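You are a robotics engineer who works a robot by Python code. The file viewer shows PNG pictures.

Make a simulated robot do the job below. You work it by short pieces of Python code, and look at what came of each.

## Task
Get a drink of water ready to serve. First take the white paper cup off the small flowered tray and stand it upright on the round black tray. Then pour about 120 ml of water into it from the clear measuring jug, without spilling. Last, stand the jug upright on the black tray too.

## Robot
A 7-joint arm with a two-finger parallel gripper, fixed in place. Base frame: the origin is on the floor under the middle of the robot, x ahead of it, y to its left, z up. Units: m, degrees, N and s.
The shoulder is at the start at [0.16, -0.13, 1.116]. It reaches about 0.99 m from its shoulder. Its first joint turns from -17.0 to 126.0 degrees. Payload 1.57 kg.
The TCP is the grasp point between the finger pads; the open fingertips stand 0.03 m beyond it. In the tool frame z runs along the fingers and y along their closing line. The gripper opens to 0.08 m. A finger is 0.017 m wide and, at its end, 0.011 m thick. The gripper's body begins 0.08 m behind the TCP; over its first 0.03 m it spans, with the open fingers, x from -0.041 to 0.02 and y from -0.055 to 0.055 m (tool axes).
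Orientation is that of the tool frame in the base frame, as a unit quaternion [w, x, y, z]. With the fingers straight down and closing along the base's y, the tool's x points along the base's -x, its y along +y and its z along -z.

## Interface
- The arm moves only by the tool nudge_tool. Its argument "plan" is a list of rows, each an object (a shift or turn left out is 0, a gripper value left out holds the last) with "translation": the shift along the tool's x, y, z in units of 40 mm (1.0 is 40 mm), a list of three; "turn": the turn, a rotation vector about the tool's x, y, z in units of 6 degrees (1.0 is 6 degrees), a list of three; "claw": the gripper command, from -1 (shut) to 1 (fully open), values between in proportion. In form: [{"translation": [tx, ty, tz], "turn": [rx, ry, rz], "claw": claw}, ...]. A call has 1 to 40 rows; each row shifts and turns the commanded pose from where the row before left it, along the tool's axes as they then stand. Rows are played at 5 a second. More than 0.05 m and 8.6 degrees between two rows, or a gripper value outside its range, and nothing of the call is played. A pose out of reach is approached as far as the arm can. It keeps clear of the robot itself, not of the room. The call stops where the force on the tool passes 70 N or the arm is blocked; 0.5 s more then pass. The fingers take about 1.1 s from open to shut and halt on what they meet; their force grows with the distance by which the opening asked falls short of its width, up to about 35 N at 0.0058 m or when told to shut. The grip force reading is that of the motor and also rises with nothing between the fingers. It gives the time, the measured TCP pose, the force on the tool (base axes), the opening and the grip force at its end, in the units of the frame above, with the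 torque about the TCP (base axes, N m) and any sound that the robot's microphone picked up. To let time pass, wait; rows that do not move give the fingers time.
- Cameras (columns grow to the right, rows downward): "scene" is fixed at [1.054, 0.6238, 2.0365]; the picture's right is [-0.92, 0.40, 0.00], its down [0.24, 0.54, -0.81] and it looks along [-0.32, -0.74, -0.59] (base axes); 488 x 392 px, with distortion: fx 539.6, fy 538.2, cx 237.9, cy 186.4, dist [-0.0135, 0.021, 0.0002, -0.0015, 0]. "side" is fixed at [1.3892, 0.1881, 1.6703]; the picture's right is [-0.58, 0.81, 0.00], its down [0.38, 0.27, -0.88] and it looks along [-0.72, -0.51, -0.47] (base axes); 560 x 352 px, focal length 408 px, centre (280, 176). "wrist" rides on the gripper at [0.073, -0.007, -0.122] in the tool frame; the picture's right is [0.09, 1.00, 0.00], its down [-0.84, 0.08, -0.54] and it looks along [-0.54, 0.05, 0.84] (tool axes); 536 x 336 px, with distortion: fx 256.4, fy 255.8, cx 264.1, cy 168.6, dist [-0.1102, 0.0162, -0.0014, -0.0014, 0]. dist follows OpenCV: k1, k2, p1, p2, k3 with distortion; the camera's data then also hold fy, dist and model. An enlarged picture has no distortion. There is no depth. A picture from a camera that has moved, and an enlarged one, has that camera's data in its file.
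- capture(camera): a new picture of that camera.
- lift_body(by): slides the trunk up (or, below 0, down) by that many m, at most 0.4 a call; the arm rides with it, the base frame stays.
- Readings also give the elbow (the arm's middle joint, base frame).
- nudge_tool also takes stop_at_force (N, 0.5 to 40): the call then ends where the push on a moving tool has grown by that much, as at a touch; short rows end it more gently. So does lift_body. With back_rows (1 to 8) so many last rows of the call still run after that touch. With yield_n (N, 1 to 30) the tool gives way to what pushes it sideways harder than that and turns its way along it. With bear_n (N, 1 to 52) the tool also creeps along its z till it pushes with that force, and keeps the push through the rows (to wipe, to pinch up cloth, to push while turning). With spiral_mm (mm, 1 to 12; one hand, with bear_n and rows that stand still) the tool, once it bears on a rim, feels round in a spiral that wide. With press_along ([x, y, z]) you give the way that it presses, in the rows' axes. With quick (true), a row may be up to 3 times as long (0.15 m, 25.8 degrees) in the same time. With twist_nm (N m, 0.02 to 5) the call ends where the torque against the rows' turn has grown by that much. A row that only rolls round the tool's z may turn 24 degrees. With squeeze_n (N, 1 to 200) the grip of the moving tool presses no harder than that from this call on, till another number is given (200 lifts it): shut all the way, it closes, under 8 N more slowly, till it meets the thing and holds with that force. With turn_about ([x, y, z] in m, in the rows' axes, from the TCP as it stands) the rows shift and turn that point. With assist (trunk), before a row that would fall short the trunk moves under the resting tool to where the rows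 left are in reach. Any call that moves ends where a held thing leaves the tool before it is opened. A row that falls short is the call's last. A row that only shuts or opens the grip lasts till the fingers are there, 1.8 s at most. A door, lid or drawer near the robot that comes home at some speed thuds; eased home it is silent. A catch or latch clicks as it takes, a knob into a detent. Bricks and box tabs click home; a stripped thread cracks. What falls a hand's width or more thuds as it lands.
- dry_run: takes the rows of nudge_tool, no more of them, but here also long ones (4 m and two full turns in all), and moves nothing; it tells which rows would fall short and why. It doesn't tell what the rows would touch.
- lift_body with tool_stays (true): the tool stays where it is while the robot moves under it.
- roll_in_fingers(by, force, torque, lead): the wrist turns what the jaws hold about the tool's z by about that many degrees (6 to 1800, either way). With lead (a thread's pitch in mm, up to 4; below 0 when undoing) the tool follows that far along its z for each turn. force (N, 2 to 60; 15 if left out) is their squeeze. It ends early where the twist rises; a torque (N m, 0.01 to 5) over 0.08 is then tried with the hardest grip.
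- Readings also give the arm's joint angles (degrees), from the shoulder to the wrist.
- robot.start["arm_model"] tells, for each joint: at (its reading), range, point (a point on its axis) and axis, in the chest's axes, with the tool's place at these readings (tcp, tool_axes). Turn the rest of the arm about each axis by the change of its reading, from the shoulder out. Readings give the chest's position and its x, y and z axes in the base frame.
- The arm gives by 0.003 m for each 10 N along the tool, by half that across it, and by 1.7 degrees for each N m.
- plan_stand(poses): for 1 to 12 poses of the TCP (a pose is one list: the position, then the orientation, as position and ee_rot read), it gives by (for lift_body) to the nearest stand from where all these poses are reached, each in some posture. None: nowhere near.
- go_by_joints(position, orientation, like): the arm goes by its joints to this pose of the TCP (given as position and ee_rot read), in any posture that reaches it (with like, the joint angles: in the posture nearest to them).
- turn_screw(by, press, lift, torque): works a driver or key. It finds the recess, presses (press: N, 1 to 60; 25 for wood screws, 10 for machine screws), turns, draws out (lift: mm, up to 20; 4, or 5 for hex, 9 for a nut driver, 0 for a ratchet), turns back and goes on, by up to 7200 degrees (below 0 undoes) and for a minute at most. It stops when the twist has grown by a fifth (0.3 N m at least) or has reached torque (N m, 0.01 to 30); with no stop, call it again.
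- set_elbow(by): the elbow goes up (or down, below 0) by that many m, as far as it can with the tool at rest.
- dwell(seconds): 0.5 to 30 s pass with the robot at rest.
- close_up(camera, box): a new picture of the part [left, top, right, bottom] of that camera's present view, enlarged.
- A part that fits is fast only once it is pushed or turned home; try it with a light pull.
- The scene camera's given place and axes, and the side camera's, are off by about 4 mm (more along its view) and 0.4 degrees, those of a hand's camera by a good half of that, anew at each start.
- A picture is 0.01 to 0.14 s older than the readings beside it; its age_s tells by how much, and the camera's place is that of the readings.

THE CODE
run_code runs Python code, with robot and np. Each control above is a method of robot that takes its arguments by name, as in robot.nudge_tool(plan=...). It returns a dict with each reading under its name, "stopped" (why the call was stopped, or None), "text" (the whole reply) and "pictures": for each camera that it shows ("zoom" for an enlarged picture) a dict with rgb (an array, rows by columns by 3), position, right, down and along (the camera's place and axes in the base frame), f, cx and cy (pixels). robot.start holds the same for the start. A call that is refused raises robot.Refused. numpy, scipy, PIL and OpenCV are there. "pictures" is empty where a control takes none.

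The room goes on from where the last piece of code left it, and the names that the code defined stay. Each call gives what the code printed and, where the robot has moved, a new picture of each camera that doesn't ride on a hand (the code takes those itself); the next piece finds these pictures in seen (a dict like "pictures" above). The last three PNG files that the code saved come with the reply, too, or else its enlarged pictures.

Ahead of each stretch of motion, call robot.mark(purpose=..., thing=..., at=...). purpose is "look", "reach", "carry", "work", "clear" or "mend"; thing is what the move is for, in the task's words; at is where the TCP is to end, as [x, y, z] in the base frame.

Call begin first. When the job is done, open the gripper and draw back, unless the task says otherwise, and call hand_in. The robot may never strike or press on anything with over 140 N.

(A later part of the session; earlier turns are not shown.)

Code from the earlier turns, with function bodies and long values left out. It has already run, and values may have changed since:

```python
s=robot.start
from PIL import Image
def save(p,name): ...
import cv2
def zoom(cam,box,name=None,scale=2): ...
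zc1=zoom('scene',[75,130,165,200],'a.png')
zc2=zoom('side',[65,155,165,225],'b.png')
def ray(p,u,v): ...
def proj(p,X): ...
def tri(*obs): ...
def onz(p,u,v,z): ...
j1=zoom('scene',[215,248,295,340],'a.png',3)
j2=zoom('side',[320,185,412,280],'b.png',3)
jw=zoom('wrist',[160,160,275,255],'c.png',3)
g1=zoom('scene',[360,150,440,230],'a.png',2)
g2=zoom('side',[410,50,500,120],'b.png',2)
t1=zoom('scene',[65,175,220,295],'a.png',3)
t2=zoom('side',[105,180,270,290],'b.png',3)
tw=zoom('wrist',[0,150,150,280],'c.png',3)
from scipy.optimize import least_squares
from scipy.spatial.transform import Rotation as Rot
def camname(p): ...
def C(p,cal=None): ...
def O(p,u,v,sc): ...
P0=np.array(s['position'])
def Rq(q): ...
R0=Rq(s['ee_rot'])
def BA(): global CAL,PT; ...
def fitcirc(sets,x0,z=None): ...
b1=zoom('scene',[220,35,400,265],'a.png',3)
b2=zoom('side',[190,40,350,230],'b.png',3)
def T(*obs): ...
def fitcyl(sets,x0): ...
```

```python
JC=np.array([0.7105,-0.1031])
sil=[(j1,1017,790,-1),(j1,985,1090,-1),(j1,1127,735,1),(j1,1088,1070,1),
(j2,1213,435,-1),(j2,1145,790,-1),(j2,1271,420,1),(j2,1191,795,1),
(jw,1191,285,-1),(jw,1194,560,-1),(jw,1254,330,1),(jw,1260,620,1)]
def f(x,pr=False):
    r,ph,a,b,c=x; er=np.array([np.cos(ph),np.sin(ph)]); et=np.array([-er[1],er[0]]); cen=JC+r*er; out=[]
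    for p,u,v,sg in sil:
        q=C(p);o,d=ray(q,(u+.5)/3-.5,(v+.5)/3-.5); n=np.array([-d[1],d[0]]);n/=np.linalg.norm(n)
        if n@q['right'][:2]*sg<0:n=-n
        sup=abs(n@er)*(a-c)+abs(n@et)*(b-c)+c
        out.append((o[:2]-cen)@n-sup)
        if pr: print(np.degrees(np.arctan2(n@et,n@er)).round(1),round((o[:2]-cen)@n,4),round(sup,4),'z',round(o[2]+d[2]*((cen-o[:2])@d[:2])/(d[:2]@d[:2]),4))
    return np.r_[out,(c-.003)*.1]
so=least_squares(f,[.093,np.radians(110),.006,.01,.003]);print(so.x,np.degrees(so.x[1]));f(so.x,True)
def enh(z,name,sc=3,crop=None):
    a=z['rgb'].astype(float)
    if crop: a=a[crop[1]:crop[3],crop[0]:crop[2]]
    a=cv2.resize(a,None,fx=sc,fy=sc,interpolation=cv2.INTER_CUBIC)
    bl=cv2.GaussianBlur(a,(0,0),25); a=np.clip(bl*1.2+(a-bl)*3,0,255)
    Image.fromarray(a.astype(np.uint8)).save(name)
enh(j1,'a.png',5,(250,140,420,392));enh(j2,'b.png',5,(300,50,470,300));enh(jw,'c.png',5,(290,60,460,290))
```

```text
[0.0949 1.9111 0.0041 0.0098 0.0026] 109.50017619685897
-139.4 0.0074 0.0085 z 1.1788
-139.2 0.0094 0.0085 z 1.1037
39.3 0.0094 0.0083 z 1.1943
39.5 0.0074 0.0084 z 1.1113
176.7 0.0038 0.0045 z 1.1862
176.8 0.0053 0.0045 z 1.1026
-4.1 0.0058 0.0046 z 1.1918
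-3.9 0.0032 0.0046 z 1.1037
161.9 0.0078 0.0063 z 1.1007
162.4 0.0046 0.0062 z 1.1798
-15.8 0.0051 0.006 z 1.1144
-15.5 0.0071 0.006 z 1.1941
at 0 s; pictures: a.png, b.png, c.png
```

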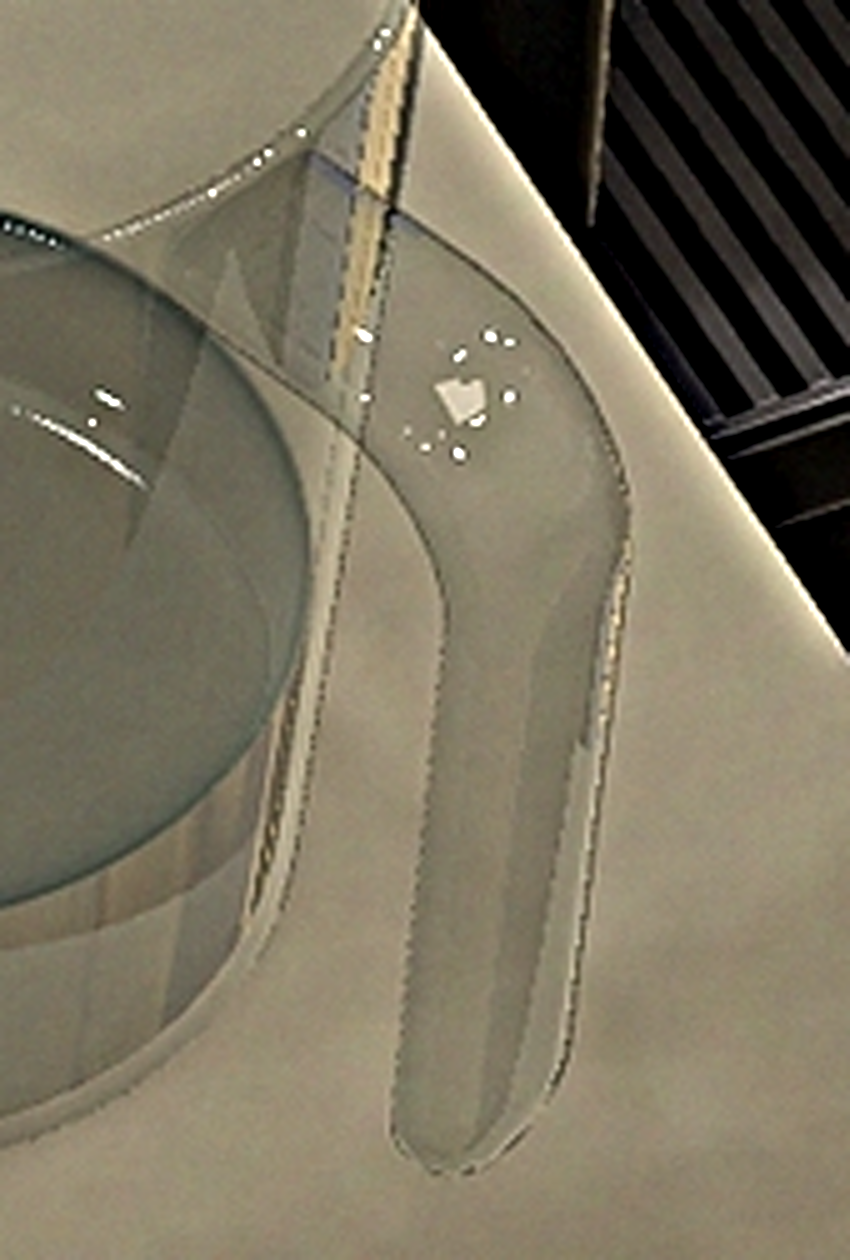

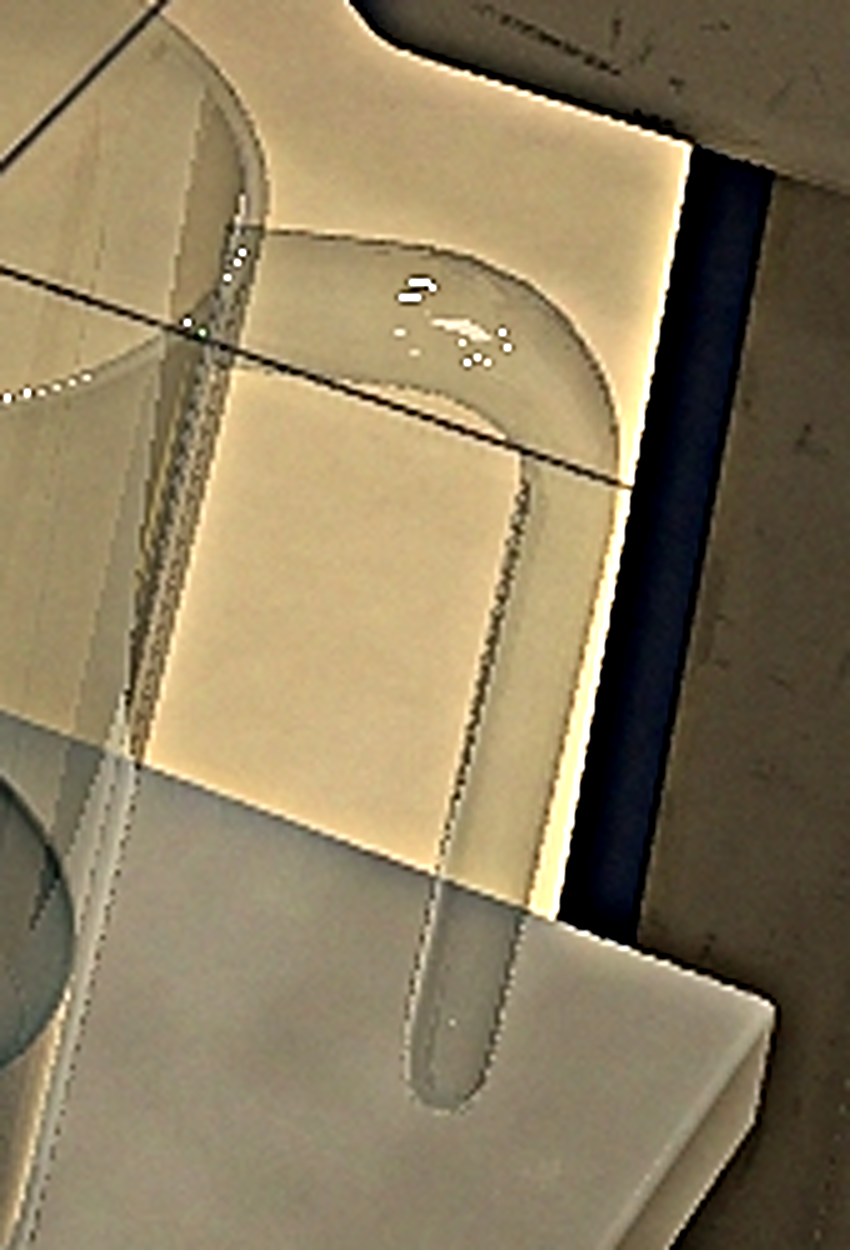

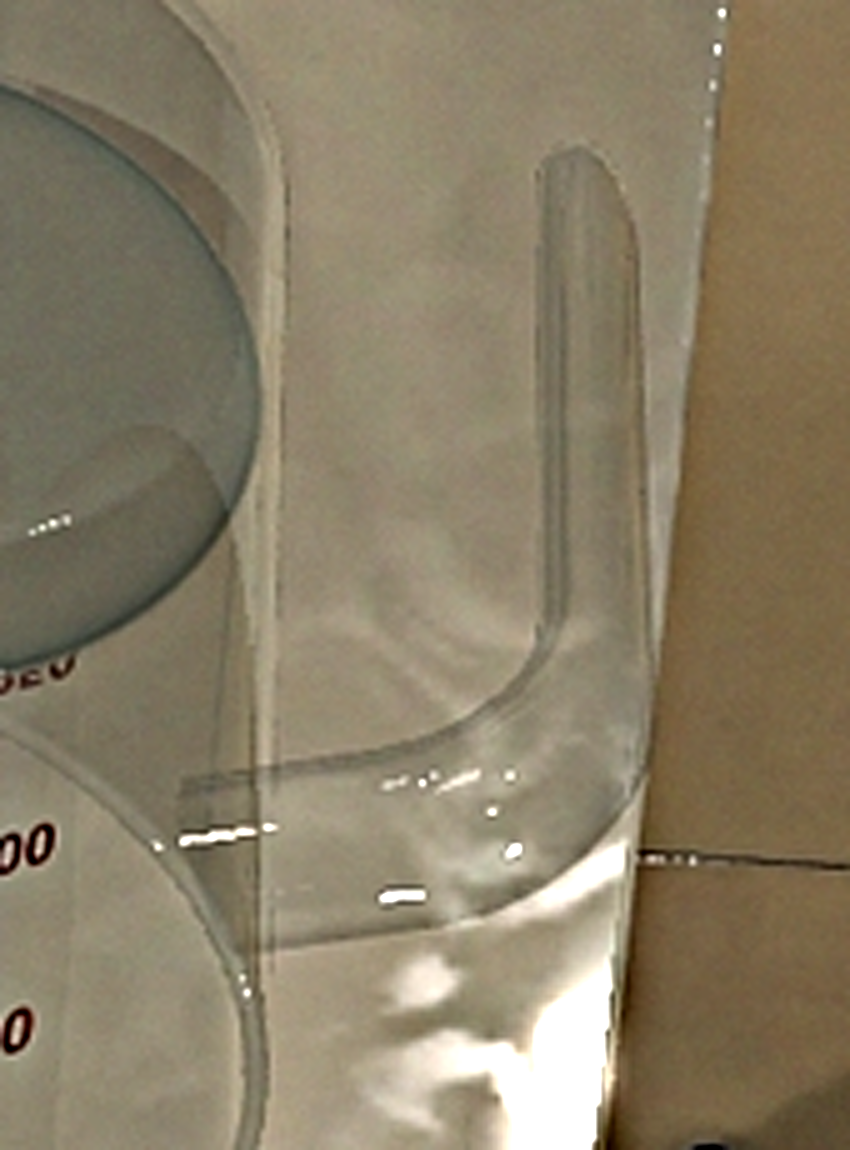

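```python
h1=zoom('scene',[375,60,465,190])
im=cv2.resize(h1['rgb'],None,fx=3,fy=3,interpolation=cv2.INTER_CUBIC); im=np.clip(im*1.7,0,255).astype(np.uint8).copy()
def dot(im,p,X,sc,col=(255,0,0),r=3):
    for u,v in proj(C(p),X): cv2.circle(im,(int(round((u+.5)*sc-.5)),int(round((v+.5)*sc-.5))),r,col,-1)
dot(im,h1,P0+R0@np.array([.073,-.007,-.122]),3,(255,0,0),5)
for x in np.arange(0.04,0.121,.02):
    for z in np.arange(-.18,-.099,.02): dot(im,h1,P0+R0@np.array([x,-.007,z]),3,(0,255,0),2)
Image.fromarray(im).save('a.png')
am=s['arm_model']; Q0=np.array(am['at']); AX=np.array(am['axis']); AX/=np.linalg.norm(AX,axis=1)[:,None]; AP=np.array(am['point']); RNG=np.array(am['range'])
CH=np.array(s['chest position'])
def fk(q,ch=None):
    ch=CH if ch is None else ch
    R=np.eye(3);t=np.zeros(3);P=[]
    for i in range(7):
        P.append(R@AP[i]+t+ch)
        Ri=Rot.from_rotvec(AX[i]*np.radians(q[i]-Q0[i])).as_matrix()
        t=R@(AP[i]-Ri@AP[i])+t; R=R@Ri
    return R@np.array(am['tcp'])+t+ch, R@np.array(am['tool_axes']).T, np.array(P)
def ik(P,R,q0,ch=None,w=2e-5):
    def f(q):
        p,r,_=fk(q,ch); return np.r_[p-P,.2*Rot.from_matrix(r@R.T).as_rotvec(),w*(q-q0)]
    so=least_squares(f,np.clip(q0,RNG[:,0]+.01,RNG[:,1]-.01),bounds=(RNG[:,0],RNG[:,1]))
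    return so.x,np.linalg.norm(so.fun[:6])
def ori(az,pitch):
    a,p=np.radians([az,pitch]); z=np.array([np.cos(a)*np.cos(p),np.sin(a)*np.cos(p),-np.sin(p)]); y=np.array([-np.sin(a),np.cos(a),0]); return np.c_[np.cross(y,z),y,z]
def quat(R):
    q=Rot.from_matrix(R).as_quat(); return [float(q[3]),float(q[0]),float(q[1]),float(q[2])]
print(fk(Q0))
CUP=np.array([0.828,-0.770,1.117])
for pit in (25,30,35,38,40):
    for dz in (0,.09):
        q,e=ik(CUP,ori(-44,pit),np.array([45,60,10,30,0,30,0.]),CH+[0,0,dz]); print(pit,dz,q.round(1),round(e,4))
    print(robot.plan_stand(poses=[list(CUP)+quat(ori(-44,pit))])['text'])
```

```text
(array([ 0.433 , -0.0218,  1.3965]), array([[-1.    ,  0.0005,  0.0004],
       [ 0.0005,  1.    ,  0.0004],
       [-0.0004,  0.0004, -1.    ]]), array([[ 0.16  , -0.1296,  1.0169],
       [ 0.16  , -0.1296,  1.1169],
       [ 0.1307, -0.1247,  1.234 ],
       [ 0.0993, -0.1043,  1.5162],
       [ 0.2007, -0.0766,  1.5759],
       [ 0.4329, -0.0219,  1.6215],
       [ 0.4329, -0.0219,  1.5515]]))
25 0 [43.7 60.3 -0.1 47.3 -1.6  7.4  1.8] 0.0
25 0.09 [43.5 66.  -0.6 50.3  0.6 -1.3 -0. ] 0.0
by: None
30 0 [44.2 61.9  1.3 41.2 -3.4 17.   2.4] 0.0
30 0.09 [43.7 66.7 -0.1 45.7 -1.6  7.5  1.7] 0.0
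by: None
35 0 [44.5 65.1  2.8 32.  -4.4 28.   2.2] 0.0
35 0.09 [44.2 68.5  1.3 39.4 -3.3 17.2  2.4] 0.0
by: None
38 0 [44.4 69.   3.7 22.4 -4.8 36.6  1.7] 0.0
38 0.09 [44.4 70.3  2.2 34.1 -4.  23.7  2.3] 0.0
by: None
40 0 [44.2 73.6  4.5 11.9 -5.2 44.1  1.1] 0.002
40 0.09 [44.4 72.   2.8 29.5 -4.4 28.6  2.1] 0.0
by: None
at 0 s; pictures: scene, side, a.png
```

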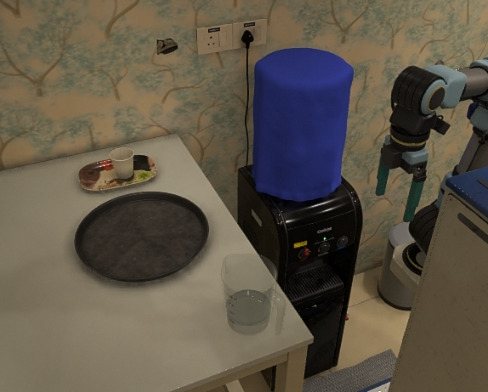

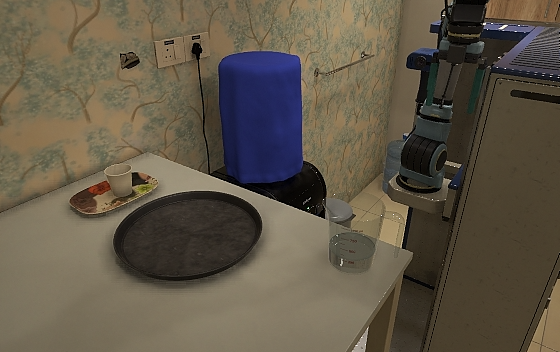

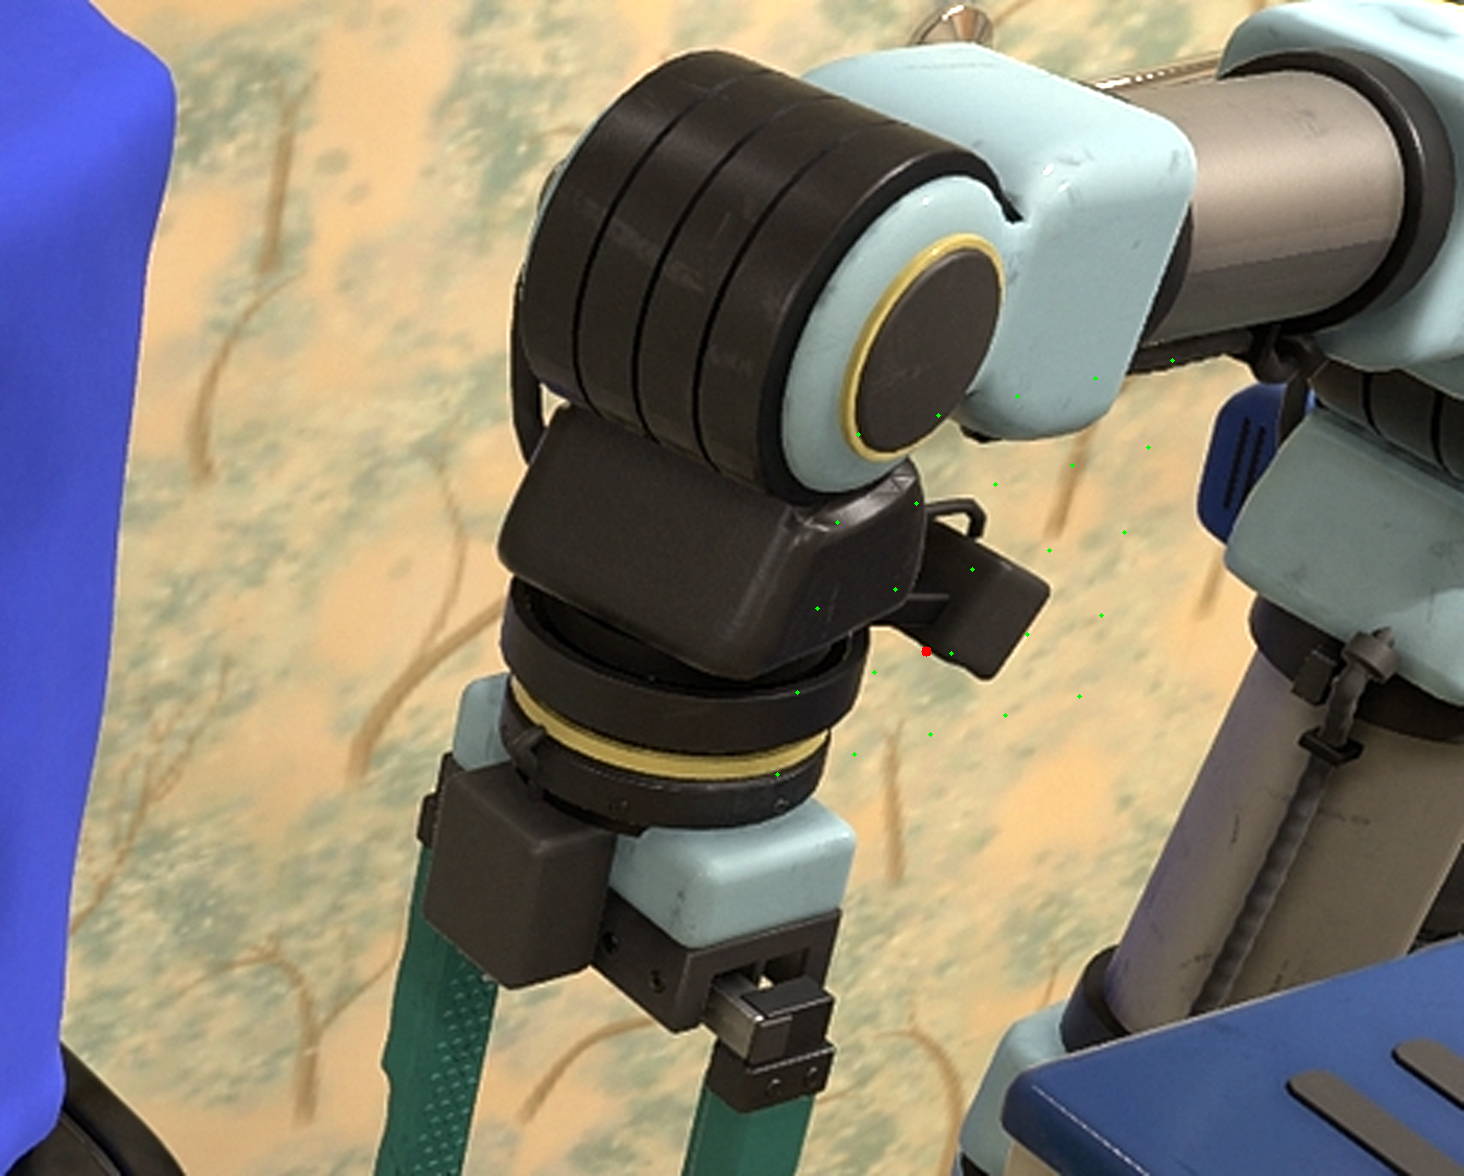

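```python
def row(Pa,Ra,Pb,Rb,claw=None):
    d={'translation':[float(v) for v in Ra.T@(Pb-Pa)/.04],'turn':[float(v) for v in np.degrees(Rot.from_matrix(Ra.T@Rb).as_rotvec())/6]}
    if claw is not None: d['claw']=float(claw)
    return d
print(robot.plan_stand(poses=[list(s['position'])+list(s['ee_rot'])]))
for pit in (0,10,20,25,30,35):
    print(pit,robot.plan_stand(poses=[[float(v) for v in CUP]+quat(ori(-44,pit))])['text'])
    mid=np.array([.65,-.4,1.3]);Rm=ori(-25,55)
    print(robot.dry_run(plan=[row(P0,R0,mid,Rm),row(mid,Rm,CUP,ori(-44,pit))])['text'])
```

```text
{'stopped': None, 'text': 'by: 0.0', 'by': 0.0, 'pictures': {}}
0 by: 0.0
every row is in reach
10 by: 0.0
every row is in reach
20 by: 0.0
every row is in reach
25 by: None
every row is in reach
30 by: None
every row is in reach
35 by: None
every row is in reach
at 0 s; pictures: scene, side
```

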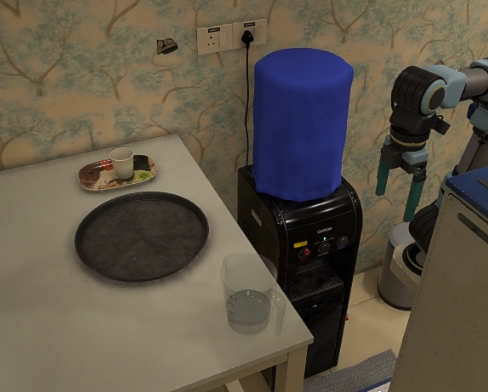

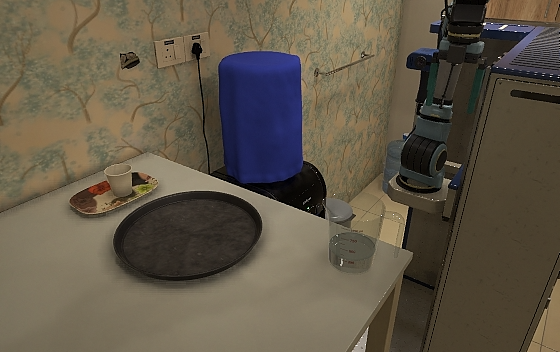

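```python
ZT=1.070
# jug frame: origin bottom centre, x toward the spout, z up
def jugR(az,tilt=0): return (Rot.from_euler('z',az,degrees=True)*Rot.from_euler('y',tilt,degrees=True)).as_matrix()
LIP=np.array([0.0715,0,0.1455])
AZ0=-70.5
def grasp_in_jug(p): return np.array([-0.0952,-0.002,0.086]), ori(90,p)
def tool_from_jug(Pj,Rj,G): return Pj+Rj@G[0], Rj@G[1]
from scipy.spatial.transform import Slerp
def track(poses,q,n=8,ch=None):
    out=[]
    for (Pa,Ra),(Pb,Rb) in zip(poses[:-1],poses[1:]):
        sl=Slerp([0,1],Rot.from_matrix([Ra,Rb]));em=0
        for t in np.linspace(0,1,n+1)[1:]:
            q,e=ik(Pa+(Pb-Pa)*t,sl(t).as_matrix(),q,ch);em=max(e,em)
        out.append((q.copy(),em))
    return out
CUP2=np.array([0.85,-0.545,1.1185])
for p,paz in ((40,-75),(40,-90),(35,-70)):
    G=grasp_in_jug(p)
    Rc=ori(-44,34);Rc2=ori(-28,34)
    Pg,Rg=tool_from_jug(np.r_[JC,ZT],jugR(AZ0),G)
    seq=[(P0,R0),(np.array([.62,-.4,1.30]),ori(-28,55)),(CUP-.1*Rc[:,2],Rc),(CUP,Rc),(CUP+[0,0.01,.05],Rc),(CUP2+[0,0,.05],Rc2),(CUP2,Rc2),(CUP2-.1*Rc2[:,2],Rc2),(np.array([.58,-.2,1.27]),ori(0,38)),(Pg-.1*Rg[:,2],Rg),(Pg,Rg),(Pg+[0,0,.06],Rg)]
    d=jugR(paz)[:,0]
    for t,zl,back in ((0,1.28,.07),(40,1.21,.03),(60,1.168,.015),(78,1.165,.012),(30,1.24,.05)):
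        Rj=jugR(paz,t);lip=np.r_[CUP2[:2],zl]-back*d
        seq.append(tool_from_jug(lip-Rj@LIP,Rj,G))
    seq.append(tool_from_jug(np.array([.815,-.39,1.0745]),jugR(paz),G))
    print(p,paz,robot.dry_run(plan=[row(*a,*b) for a,b in zip(seq[:-1],seq[1:])])['text'])
    for (q,e),(P,R) in zip(track(seq,Q0),seq[1:]): print('  ',P.round(3),q.round(0),round(e,4),fk(q)[2][3].round(2))
```

```text
40 -75 would fall short: row 8 (row 8: joint 2 at its end (1 is at the shoulder); short by 0.005 m and 0.0 degrees; another posture of the arm reaches the last pose; with assist the robot looks for a place from which the rows are in reach)
   [ 0.62 -0.4   1.3 ] [ 27.   1.  -4. 101.   3.  43.  -5.] 0.0 [ 0.2  -0.15  1.52]
   [ 0.768 -0.712  1.173] [40. 44. -6. 66. 12. 15. -9.] 0.0 [ 0.39 -0.33  1.38]
   [ 0.828 -0.77   1.117] [41. 64. -8. 34. 12. 26. -5.] 0.0 [ 0.44 -0.39  1.26]
   [ 0.828 -0.76   1.167] [ 41.  62. -10.  32.  11.  31.  -3.] 0.0 [ 0.44 -0.38  1.27]
   [ 0.85  -0.545  1.168] [ 34.  38.   3.  77.  10.   9. -14.] 0.0 [ 0.39 -0.28  1.41]
   [ 0.85  -0.545  1.118] [ 35.  41.   6.  80.  10.   3. -15.] 0.0 [ 0.4 -0.3  1.4]
   [ 0.777 -0.506  1.174] [ 39.  27.   9.  96.  10.   2. -15.] 0.0 [ 0.33 -0.26  1.46]
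   [ 0.58 -0.2   1.27] [ 17. -18.   0. 131.  40.  21. -48.] 0.0035 [ 0.08 -0.1   1.51]
   [ 0.605 -0.04   1.22 ] [ -3. -11.   3. 133.  50.  14. -58.] 0.0016 [ 0.12 -0.13  1.52]
   [ 0.677 -0.014  1.156] [ -13.    5.   -4.  128.  107.    8. -114.] 0.0 [ 0.23 -0.12  1.52]
   [ 0.677 -0.014  1.216] [-15.  -0.  -6. 123.  45.  11. -51.] 0.0 [ 0.2  -0.12  1.52]
   [ 0.787 -0.317  1.221] [ 12.  21. -19.  95.  65.  43. -84.] 0.0 [ 0.33 -0.18  1.48]
   [ 0.797 -0.356  1.272] [ 26.  35. -17.  70.  71.  80. -52.] 0.0 [ 0.39 -0.25  1.43]
   [ 0.809 -0.401  1.283] [ 35.  46. -12.  53.  79.  93. -33.] 0.0 [ 0.42 -0.32  1.37]
   [ 0.821 -0.444  1.316] [42. 63. -6. 21. 88. 99. -4.] 0.0 [ 0.44 -0.38  1.27]
   [ 0.79  -0.329  1.272] [ 22.  28. -17.  78.  67.  71. -59.] 0.0 [ 0.36 -0.22  1.45]
   [ 0.788 -0.299  1.16 ] [ 14.  23. -14. 101.  73.  36. -95.] 0.0 [ 0.35 -0.19  1.47]
40 -90 would fall short: row 8 (row 8: joint 2 at its end (1 is at the shoulder); short by 0.005 m and 0.0 degrees; another posture of the arm reaches the last pose; with assist the robot looks for a place from which the rows are in reach)
   [ 0.62 -0.4   1.3 ] [ 27.   1.  -4. 101.   3.  43.  -5.] 0.0 [ 0.2  -0.15  1.52]
   [ 0.768 -0.712  1.173] [40. 44. -6. 66. 12. 15. -9.] 0.0 [ 0.39 -0.33  1.38]
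   [ 0.828 -0.77   1.117] [41. 64. -8. 34. 12. 26. -5.] 0.0 [ 0.44 -0.39  1.26]
   [ 0.828 -0.76   1.167] [ 41.  62. -10.  32.  11.  31.  -3.] 0.0 [ 0.44 -0.38  1.27]
   [ 0.85  -0.545  1.168] [ 34.  38.   3.  77.  10.   9. -14.] 0.0 [ 0.39 -0.28  1.41]
   [ 0.85  -0.545  1.118] [ 35.  41.   6.  80.  10.   3. -15.] 0.0 [ 0.4 -0.3  1.4]
   [ 0.777 -0.506  1.174] [ 39.  27.   9.  96.  10.   2. -15.] 0.0 [ 0.33 -0.26  1.46]
   [ 0.58 -0.2   1.27] [ 17. -18.   0. 131.  40.  21. -48.] 0.0035 [ 0.08 -0.1   1.51]
   [ 0.605 -0.04   1.22 ] [ -3. -11.   3. 133.  50.  14. -58.] 0.0016 [ 0.12 -0.13  1.52]
   [ 0.677 -0.014  1.156] [ -13.    5.   -4.  128.  107.    8. -114.] 0.0 [ 0.23 -0.12  1.52]
   [ 0.677 -0.014  1.216] [-15.  -0.  -6. 123.  45.  11. -51.] 0.0 [ 0.2  -0.12  1.52]
   [ 0.848 -0.308  1.221] [  6.  25. -19.  89.  54.  28. -59.] 0.0 [ 0.36 -0.16  1.47]
   [ 0.848 -0.349  1.272] [ 23.  33. -13.  73.  71.  61. -43.] 0.0 [ 0.39 -0.24  1.44]
   [ 0.848 -0.395  1.283] [ 33.  41.  -9.  63.  80.  73. -32.] 0.0 [ 0.4  -0.29  1.4 ]
   [ 0.848 -0.44   1.316] [ 39.  48.  -5.  50.  87.  81. -16.] 0.0 [ 0.41 -0.34  1.36]
   [ 0.848 -0.321  1.272] [ 18.  29. -14.  77.  65.  53. -46.] 0.0 [ 0.37 -0.21  1.45]
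   [ 0.813 -0.295  1.16 ] [ 12.  23.  -9. 102.  69.  19. -79.] 0.0 [ 0.35 -0.18  1.47]
35 -70 would fall short: row 8 (row 8: joint 2 at its end (1 is at the shoulder); short by 0.005 m and 0.0 degrees; another posture of the arm reaches the last pose; with assist the robot looks for a place from which the rows are in reach)
   [ 0.62 -0.4   1.3 ] [ 27.   1.  -4. 101.   3.  43.  -5.] 0.0 [ 0.2  -0.15  1.52]
   [ 0.768 -0.712  1.173] [40. 44. -6. 66. 12. 15. -9.] 0.0 [ 0.39 -0.33  1.38]
   [ 0.828 -0.77   1.117] [41. 64. -8. 34. 12. 26. -5.] 0.0 [ 0.44 -0.39  1.26]
   [ 0.828 -0.76   1.167] [ 41.  62. -10.  32.  11.  31.  -3.] 0.0 [ 0.44 -0.38  1.27]
   [ 0.85  -0.545  1.168] [ 34.  38.   3.  77.  10.   9. -14.] 0.0 [ 0.39 -0.28  1.41]
   [ 0.85  -0.545  1.118] [ 35.  41.   6.  80.  10.   3. -15.] 0.0 [ 0.4 -0.3  1.4]
   [ 0.777 -0.506  1.174] [ 39.  27.   9.  96.  10.   2. -15.] 0.0 [ 0.33 -0.26  1.46]
   [ 0.58 -0.2   1.27] [ 17. -18.   0. 131.  40.  21. -48.] 0.0035 [ 0.08 -0.1   1.51]
   [ 0.6   -0.041  1.213] [-15. -12.  -8. 138.  89.   9. -97.] 0.0025 [ 0.12 -0.15  1.52]
   [ 0.677 -0.014  1.156] [ -11.    5.   -2.  131.  140.   14. -147.] 0.0 [ 0.23 -0.12  1.52]
   [ 0.677 -0.014  1.216] [ -8.  -1.   1. 126.  90.   9. -96.] 0.0 [ 0.19 -0.12  1.52]
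   [ 0.767 -0.323  1.221] [ 17.  20. -17.  99.  73.  48. -98.] 0.0 [ 0.32 -0.19  1.48]
   [ 0.781 -0.362  1.272] [ 28.  34. -16.  74.  74.  82. -58.] 0.0 [ 0.38 -0.26  1.43]
   [ 0.797 -0.405  1.283] [ 36.  45. -12.  56.  81.  94. -37.] 0.0 [ 0.41 -0.32  1.37]
   [ 0.812 -0.447  1.316] [ 42.  60.  -6.  28.  89. 100.  -8.] 0.0 [ 0.43 -0.38  1.29]
   [ 0.771 -0.335  1.272] [ 25.  27. -16.  82.  71.  73. -66.] 0.0 [ 0.35 -0.23  1.46]
   [ 0.781 -0.301  1.16 ] [  18.   24.  -13.  103.   82.   43. -108.] 0.0 [ 0.35 -0.2   1.47]
at 0 s; pictures: scene, side
```

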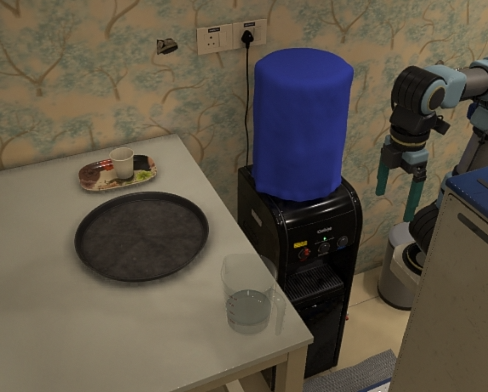

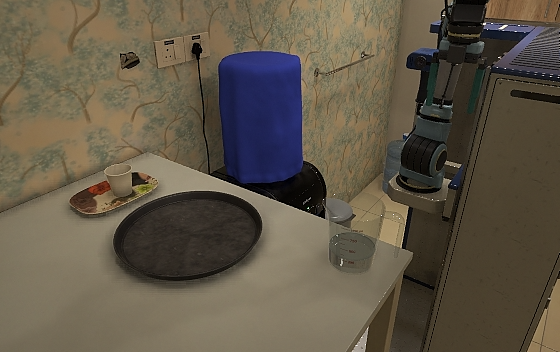

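```python
for p,paz,c2 in ((50,-85,(.83,-.54)),(50,-95,(.83,-.54)),(55,-95,(.83,-.54))):
    CUP2=np.r_[c2,1.1185]
    G=grasp_in_jug(p)
    Rc=ori(-44,36);Rc2=ori(-31,36)
    Pg,Rg=tool_from_jug(np.r_[JC,ZT],jugR(AZ0),G)
    seq=[(P0,R0),(np.array([.62,-.4,1.30]),ori(-28,55)),(CUP-.1*Rc[:,2],Rc),(CUP,Rc),(CUP+[0,0.01,.05],Rc),(CUP2+[0,0,.05],Rc2),(CUP2,Rc2),(CUP2-.1*Rc2[:,2],Rc2),(np.array([.615,-.2,1.265]),ori(-5,48)),(Pg-.08*Rg[:,2],Rg),(Pg,Rg),(Pg+[0,0,.06],Rg)]
    d=jugR(paz)[:,0]
    for t,zl,back in ((0,1.28,.07),(40,1.21,.03),(60,1.168,.015),(78,1.165,.012),(30,1.24,.05)):
        Rj=jugR(paz,t);lip=np.r_[CUP2[:2],zl]-back*d
        seq.append(tool_from_jug(lip-Rj@LIP,Rj,G))
    seq.append(tool_from_jug(np.array([.845,-.39,1.0745]),jugR(paz),G))
    print(p,paz,robot.dry_run(plan=[row(*a,*b) for a,b in zip(seq[:-1],seq[1:])])['text'])
    for (q,e),(P,R) in zip(track(seq,Q0),seq[1:]): print('  ',P.round(3),q.round(0),round(e,4),fk(q)[2][3].round(2))
# jug volume model
def rin(z): return 0.05125+0.063*(z-0.0525)
gx,gy,gz=np.meshgrid(np.arange(-.06,.06,.001)+.0005,np.arange(-.06,.06,.001)+.0005,np.arange(.0047,.1455,.001)+.0005,indexing='ij')
m=np.hypot(gx,gy)<rin(gz); VOX=np.c_[gx[m],gy[m],gz[m]]
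for t in range(56,86,2):
    up=jugR(0,t)[2]; h=VOX@up
    print(t,[int((h<np.array([r,0,.1455])@up).sum()/1000) for r in (.0705,.064,.057)])
```

```text
50 -85 every row is in reach
   [ 0.62 -0.4   1.3 ] [ 27.   1.  -4. 101.   3.  43.  -5.] 0.0 [ 0.2  -0.15  1.52]
   [ 0.77  -0.714  1.176] [40. 45. -7. 63. 11. 19. -8.] 0.0 [ 0.39 -0.33  1.38]
   [ 0.828 -0.77   1.117] [42. 66. -9. 29. 11. 31. -4.] 0.0 [ 0.44 -0.39  1.24]
   [ 0.828 -0.76   1.167] [ 41.  64. -10.  25.  11.  37.  -2.] 0.0 [ 0.44 -0.38  1.26]
   [ 0.83  -0.54   1.168] [30. 35. -2. 81. 10. 10. -9.] 0.0 [ 0.39 -0.26  1.42]
   [ 0.83  -0.54   1.118] [ 31.  38.  -0.  84.  10.   4. -10.] 0.0 [ 0.4  -0.28  1.41]
   [ 0.761 -0.498  1.177] [ 32.  24.  -0.  98.  10.   4. -10.] 0.0 [ 0.33 -0.24  1.47]
   [ 0.615 -0.2    1.265] [ 30. -11.  16. 121.  17.  29. -20.] 0.0 [ 0.13 -0.1   1.52]
   [ 0.628 -0.031  1.217] [ 16.  -6.  23. 123.  24.  25. -31.] 0.0 [ 0.16 -0.11  1.52]
   [ 0.677 -0.014  1.156] [ 12.   6.  24. 122.  14.  14. -21.] 0.0 [ 0.24 -0.13  1.51]
   [ 0.677 -0.014  1.216] [ 13.   2.  23. 116.  13.  24. -19.] 0.0 [ 0.21 -0.13  1.52]
   [ 0.807 -0.304  1.221] [ 30.  22.  13.  88.  18.  35. -36.] 0.0 [ 0.33 -0.22  1.47]
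   [ 0.811 -0.345  1.272] [ 46.  36.  22.  66.  42.  66. -32.] 0.0 [ 0.36 -0.31  1.42]
   [ 0.815 -0.391  1.283] [ 50.  47.  25.  52.  50.  80. -22.] 0.0 [ 0.38 -0.36  1.37]
   [ 0.819 -0.436  1.316] [49. 60. 29. 28. 56. 91. -3.] 0.0 [ 0.41 -0.39  1.29]
   [ 0.808 -0.317  1.272] [ 42.  30.  21.  72.  37.  59. -33.] 0.0 [ 0.34 -0.28  1.45]
   [ 0.835 -0.295  1.16 ] [ 28.  28.  13.  88.  19.  28. -37.] 0.0 [ 0.36 -0.23  1.45]
50 -95 every row is in reach
   [ 0.62 -0.4   1.3 ] [ 27.   1.  -4. 101.   3.  43.  -5.] 0.0 [ 0.2  -0.15  1.52]
   [ 0.77  -0.714  1.176] [40. 45. -7. 63. 11. 19. -8.] 0.0 [ 0.39 -0.33  1.38]
   [ 0.828 -0.77   1.117] [42. 66. -9. 29. 11. 31. -4.] 0.0 [ 0.44 -0.39  1.24]
   [ 0.828 -0.76   1.167] [ 41.  64. -10.  25.  11.  37.  -2.] 0.0 [ 0.44 -0.38  1.26]
   [ 0.83  -0.54   1.168] [30. 35. -2. 81. 10. 10. -9.] 0.0 [ 0.39 -0.26  1.42]
   [ 0.83  -0.54   1.118] [ 31.  38.  -0.  84.  10.   4. -10.] 0.0 [ 0.4  -0.28  1.41]
   [ 0.761 -0.498  1.177] [ 32.  24.  -0.  98.  10.   4. -10.] 0.0 [ 0.33 -0.24  1.47]
   [ 0.615 -0.2    1.265] [ 30. -11.  16. 121.  17.  29. -20.] 0.0 [ 0.13 -0.1   1.52]
   [ 0.628 -0.031  1.217] [ 16.  -6.  23. 123.  24.  25. -31.] 0.0 [ 0.16 -0.11  1.52]
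   [ 0.677 -0.014  1.156] [ 12.   6.  24. 122.  14.  14. -21.] 0.0 [ 0.24 -0.13  1.51]
   [ 0.677 -0.014  1.216] [ 13.   2.  23. 116.  13.  24. -19.] 0.0 [ 0.21 -0.13  1.52]
   [ 0.849 -0.304  1.221] [ 22.  27.   8.  80.   7.  34. -15.] 0.0 [ 0.36 -0.2   1.46]
   [ 0.845 -0.345  1.272] [ 44.  36.  25.  66.  38.  56. -22.] 0.0 [ 0.36 -0.3   1.42]
   [ 0.841 -0.391  1.283] [ 51.  45.  30.  58.  48.  66. -19.] 0.0 [ 0.37 -0.36  1.38]
   [ 0.837 -0.435  1.316] [54. 53. 33. 45. 55. 75. -8.] 0.0 [ 0.38 -0.39  1.33]
   [ 0.848 -0.317  1.272] [ 39.  32.  22.  70.  31.  50. -21.] 0.0 [ 0.36 -0.27  1.44]
   [ 0.851 -0.295  1.16 ] [ 20.  29.   7.  87.   8.  25. -16.] 0.0 [ 0.38 -0.21  1.45]
55 -95 every row is in reach
   [ 0.62 -0.4   1.3 ] [ 27.   1.  -4. 101.   3.  43.  -5.] 0.0 [ 0.2  -0.15  1.52]
   [ 0.77  -0.714  1.176] [40. 45. -7. 63. 11. 19. -8.] 0.0 [ 0.39 -0.33  1.38]
   [ 0.828 -0.77   1.117] [42. 66. -9. 29. 11. 31. -4.] 0.0 [ 0.44 -0.39  1.24]
   [ 0.828 -0.76   1.167] [ 41.  64. -10.  25.  11.  37.  -2.] 0.0 [ 0.44 -0.38  1.26]
   [ 0.83  -0.54   1.168] [30. 35. -2. 81. 10. 10. -9.] 0.0 [ 0.39 -0.26  1.42]
   [ 0.83  -0.54   1.118] [ 31.  38.  -0.  84.  10.   4. -10.] 0.0 [ 0.4  -0.28  1.41]
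   [ 0.761 -0.498  1.177] [ 32.  24.  -0.  98.  10.   4. -10.] 0.0 [ 0.33 -0.24  1.47]
   [ 0.615 -0.2    1.265] [ 30. -11.  16. 121.  17.  29. -20.] 0.0 [ 0.13 -0.1   1.52]
   [ 0.634 -0.029  1.222] [ 19.  -4.  27. 118.  15.  31. -22.] 0.0 [ 0.17 -0.12  1.52]
   [ 0.677 -0.014  1.156] [ 15.   8.  27. 118.   4.  21. -11.] 0.0 [ 0.25 -0.13  1.51]
   [ 0.677 -0.014  1.216] [ 16.   4.  28. 112.   6.  30. -13.] 0.0 [ 0.22 -0.13  1.52]
   [ 0.849 -0.304  1.221] [ 24.  29.  13.  75.  -1.  42. -10.] 0.0 [ 0.37 -0.22  1.45]
   [ 0.845 -0.345  1.272] [ 45.  40.  30.  59.  30.  62. -16.] 0.0 [ 0.37 -0.32  1.41]
   [ 0.841 -0.391  1.283] [ 51.  49.  35.  49.  40.  72. -13.] 0.0 [ 0.38 -0.37  1.36]
   [ 0.837 -0.435  1.316] [52. 59. 39. 33. 47. 82. -1.] 0.0 [ 0.4 -0.4  1.3]
   [ 0.848 -0.317  1.272] [ 40.  35.  27.  63.  23.  57. -15.] 0.0 [ 0.37 -0.29  1.43]
   [ 0.851 -0.295  1.16 ] [23. 31. 12. 82. -1. 33. -9.] 0.0 [ 0.38 -0.22  1.44]
56 [324, 394, 475]
58 [281, 349, 430]
60 [239, 305, 385]
62 [200, 264, 343]
64 [164, 225, 302]
66 [131, 188, 262]
68 [101, 154, 225]
70 [74, 122, 189]
72 [51, 93, 156]
74 [31, 67, 125]
76 [16, 45, 97]
78 [5, 26, 70]
80 [0, 11, 47]
82 [0, 2, 27]
84 [0, 0, 11]
at 0 s; pictures: scene, side
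```

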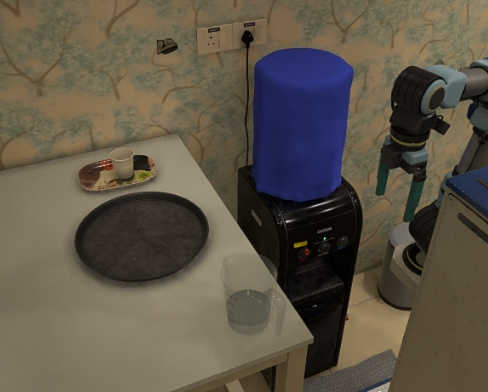

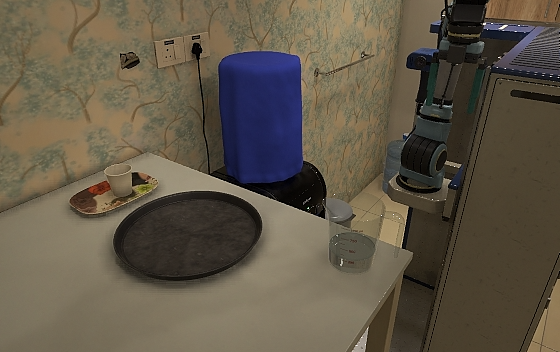

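```python
from scipy.interpolate import BSpline
def path(ctrl,v=0.16,w=30,nmin=3,ease=(.3,.3),n=None):
    """smooth path through control poses (clamped quadratic B-spline), eased; returns list of poses"""
    Ra=ctrl[0][1]
    X=np.array([np.r_[P,Rot.from_matrix(R@Ra.T).as_rotvec()] for P,R in ctrl])
    k=min(2,len(X)-1); kn=np.r_[[0]*k,np.linspace(0,1,len(X)-k+1),[1]*k]
    S=BSpline(kn,X,k)(np.linspace(0,1,600)); d=np.diff(S,axis=0)
    tt=np.r_[0,np.cumsum(np.maximum(np.linalg.norm(d[:,:3],axis=1)/v,np.degrees(np.linalg.norm(d[:,3:],axis=1))/w)+1e-9)]
    u=np.linspace(0,1,400); sp=np.ones_like(u)
    if ease[0]: sp=np.minimum(sp,np.sin(np.clip(u/ease[0],0,1)*np.pi/2))
    if ease[1]: sp=np.minimum(sp,np.sin(np.clip((1-u)/ease[1],0,1)*np.pi/2))
    cs=np.cumsum(sp);cs=(cs-cs[0])/(cs[-1]-cs[0])
    n=n or max(nmin,int(np.ceil(tt[-1]/sp.mean()*5)))
    out=[]
    for a in np.interp(np.arange(1,n+1)/n,u,cs)*tt[-1]:
        x=np.array([np.interp(a,tt,S[:,i]) for i in range(6)]); out.append((x[:3],Rot.from_rotvec(x[3:]).as_matrix()@Ra))
    return out
CMD=(P0.copy(),R0.copy()); last=s
def rows_of(poses,claws=None,start=None):
    seq=[start or CMD]+list(poses)
    return [row(*a,*b,None if claws is None else claws[i]) for i,(a,b) in enumerate(zip(seq[:-1],seq[1:]))]
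def meas(r=None):
    r=r or last; return np.array(r['position']),Rq(r['ee_rot'])
def play(poses,claws=None,quiet=False,**kw):
    global CMD,last
    r=robot.nudge_tool(plan=rows_of(poses,claws),**kw); last=r; CMD=poses[-1]
    P,R=meas(r)
    if not quiet:
        print(r['text']); print('err mm',((P-CMD[0])*1000).round(1),'deg',np.degrees(Rot.from_matrix(R@CMD[1].T).as_rotvec()).round(2))
    if r['stopped']: CMD=(P,R); print('STOPPED',r['stopped'])
    return r
Rc=ori(-44,36); PRE=CUP-.085*Rc[:,2]
ps=path([CMD,(np.array([.62,-.46,1.31]),ori(-34,48)),(PRE,Rc)],v=.21,ease=(.2,.3))
print(len(ps)); dr=robot.dry_run(plan=rows_of(ps))['text']; print(dr)
if dr.startswith('every'):
    robot.mark(purpose='reach',thing='white paper cup',at=[float(v) for v in CUP])
    r=play(ps); print(r['pictures'].keys())
    w1=robot.capture(camera='wrist')['pictures']['wrist']
    def circ(c,r,n=48): a=np.linspace(0,2*np.pi,n,endpoint=False); return np.c_[c[0]+r*np.cos(a),c[1]+r*np.sin(a),np.full(n,c[2])]
    im=cv2.resize(w1['rgb'],None,fx=3,fy=3,interpolation=cv2.INTER_CUBIC)
    dot(im,w1,circ([.828,-.77,1.1465],.0372),3,r=2);dot(im,w1,circ([.828,-.77,1.073],.0261),3,r=2)
    Image.fromarray(im).save('a.png')
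```

```text
24
every row is in reach
time: 5.8
position: [0.78, -0.7201, 1.1662]
ee_rot: [0.421, 0.335, 0.826, -0.169]
force: [-1.0, 0.5, -0.1]
wrist_torque: [0.02, 0.01, 0.0]
grip_width: 0.08
grasp_force: 0.0
joint angles: [40.4, 46.8, -6.6, 60.0, 11.0, 19.6, -7.0]
elbow: [0.4006, -0.34, 1.3642]
joints allow a turn about the tool's z of: [210.0, -210.0]
trunk travel left (down, up): [-0.691, 0.099]
chest position: [0.1598, -0.0003, 1.1156]
chest axes: [[1.0, 0.0, -0.0005], [0.0, 1.0, 0.0004], [0.0005, -0.0004, 1.0]]
err mm [ 1.5  2.1 -0.8] deg [ 0.16 -0.08 -0.07]
dict_keys([])
at 6 s; pictures: scene, side, a.png
```

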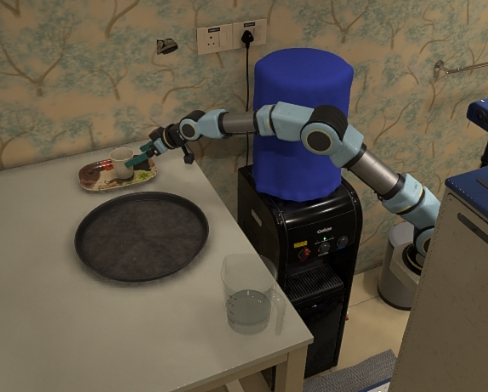

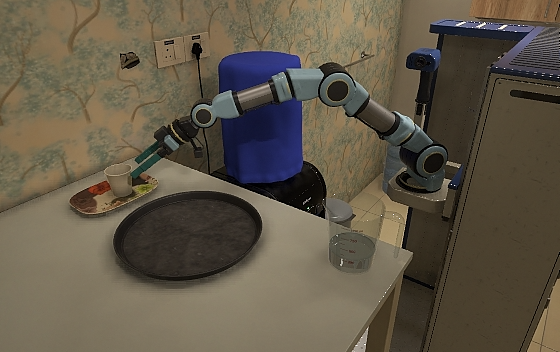

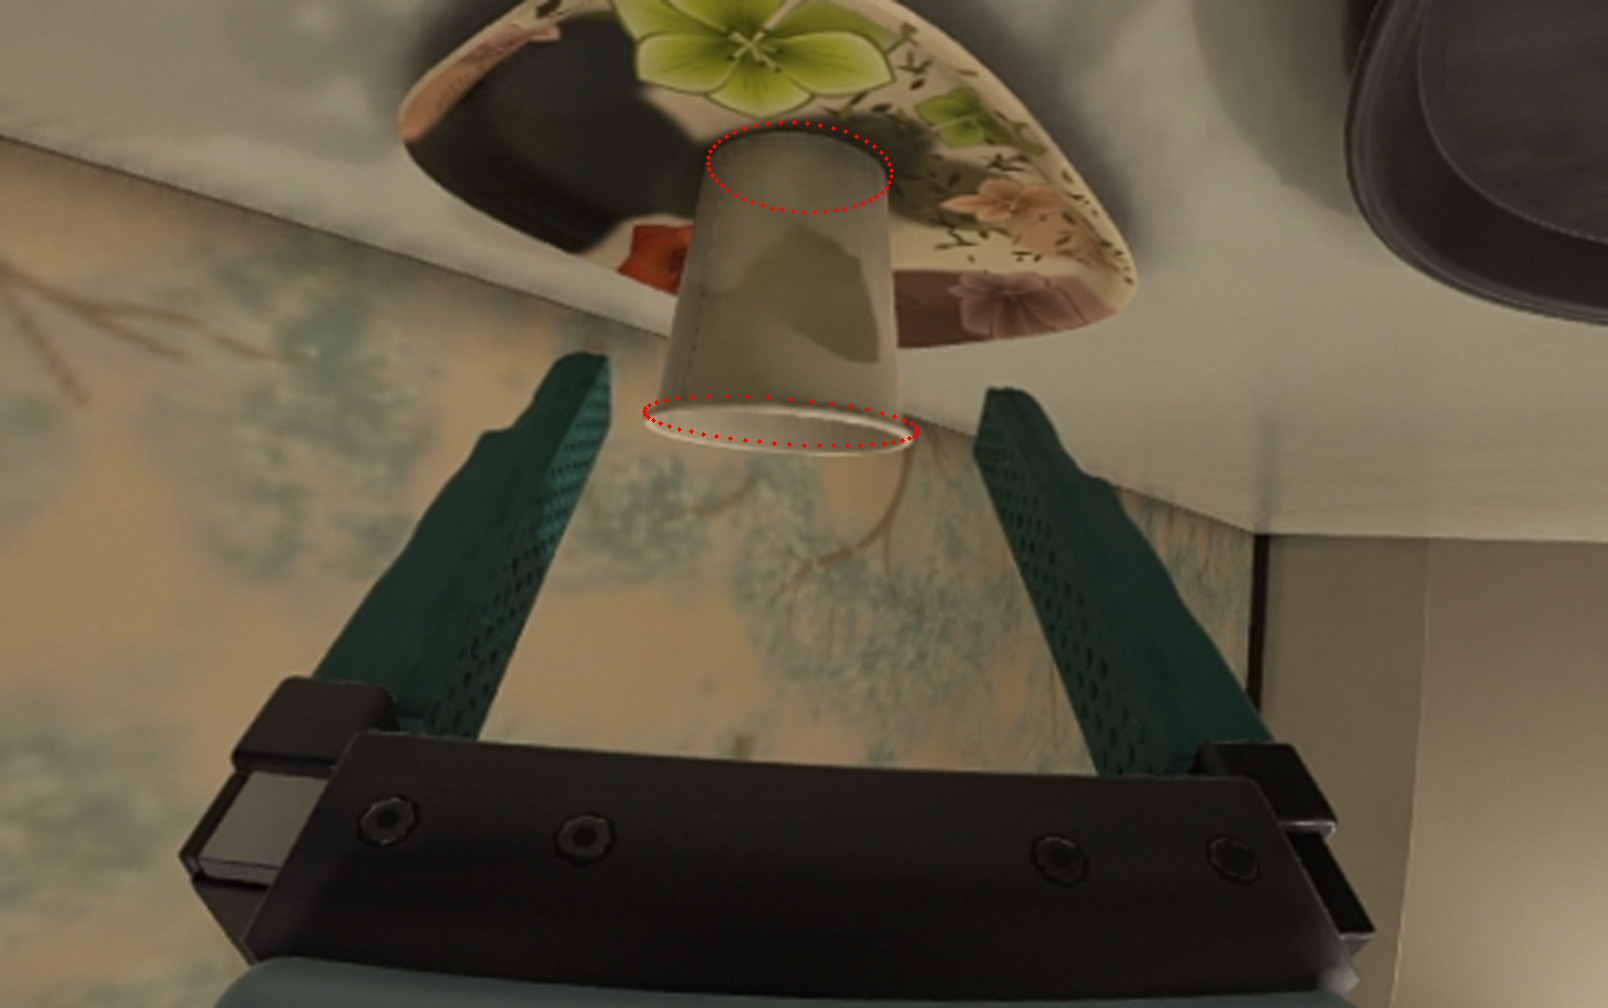

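```python
f1=zoom('scene',[100,120,182,186],'a.png',3)
f2=zoom('side',[95,135,190,200],'b.png',3)
fw=zoom('wrist',[190,0,380,160],'c.png',3)
P1,R1=meas()
for p in (f1,f2,fw):
    print(((proj(C(p),[P1+R1@np.array([sx*.0079,sy*.0409,.0301]) for sy in(-1,1) for sx in (-1,1)])+.5)*3-.5).round(0))
print(((proj(C(fw),[PT[k] for k in('green','leaf','pink')])+.5)*3-.5).round(0))
```

```text
[[704. 500.]
 [760. 573.]
 [462. 748.]
 [521. 823.]]
[[711. 408.]
 [777. 469.]
 [646. 618.]
 [717. 681.]]
[[ 319.  877.]
 [ 314.  746.]
 [1022.  934.]
 [1054.  809.]]
[[ 598.   96.]
 [1009.  521.]
 [1108.  623.]]
at 6 s; pictures: a.png, b.png, c.png
```

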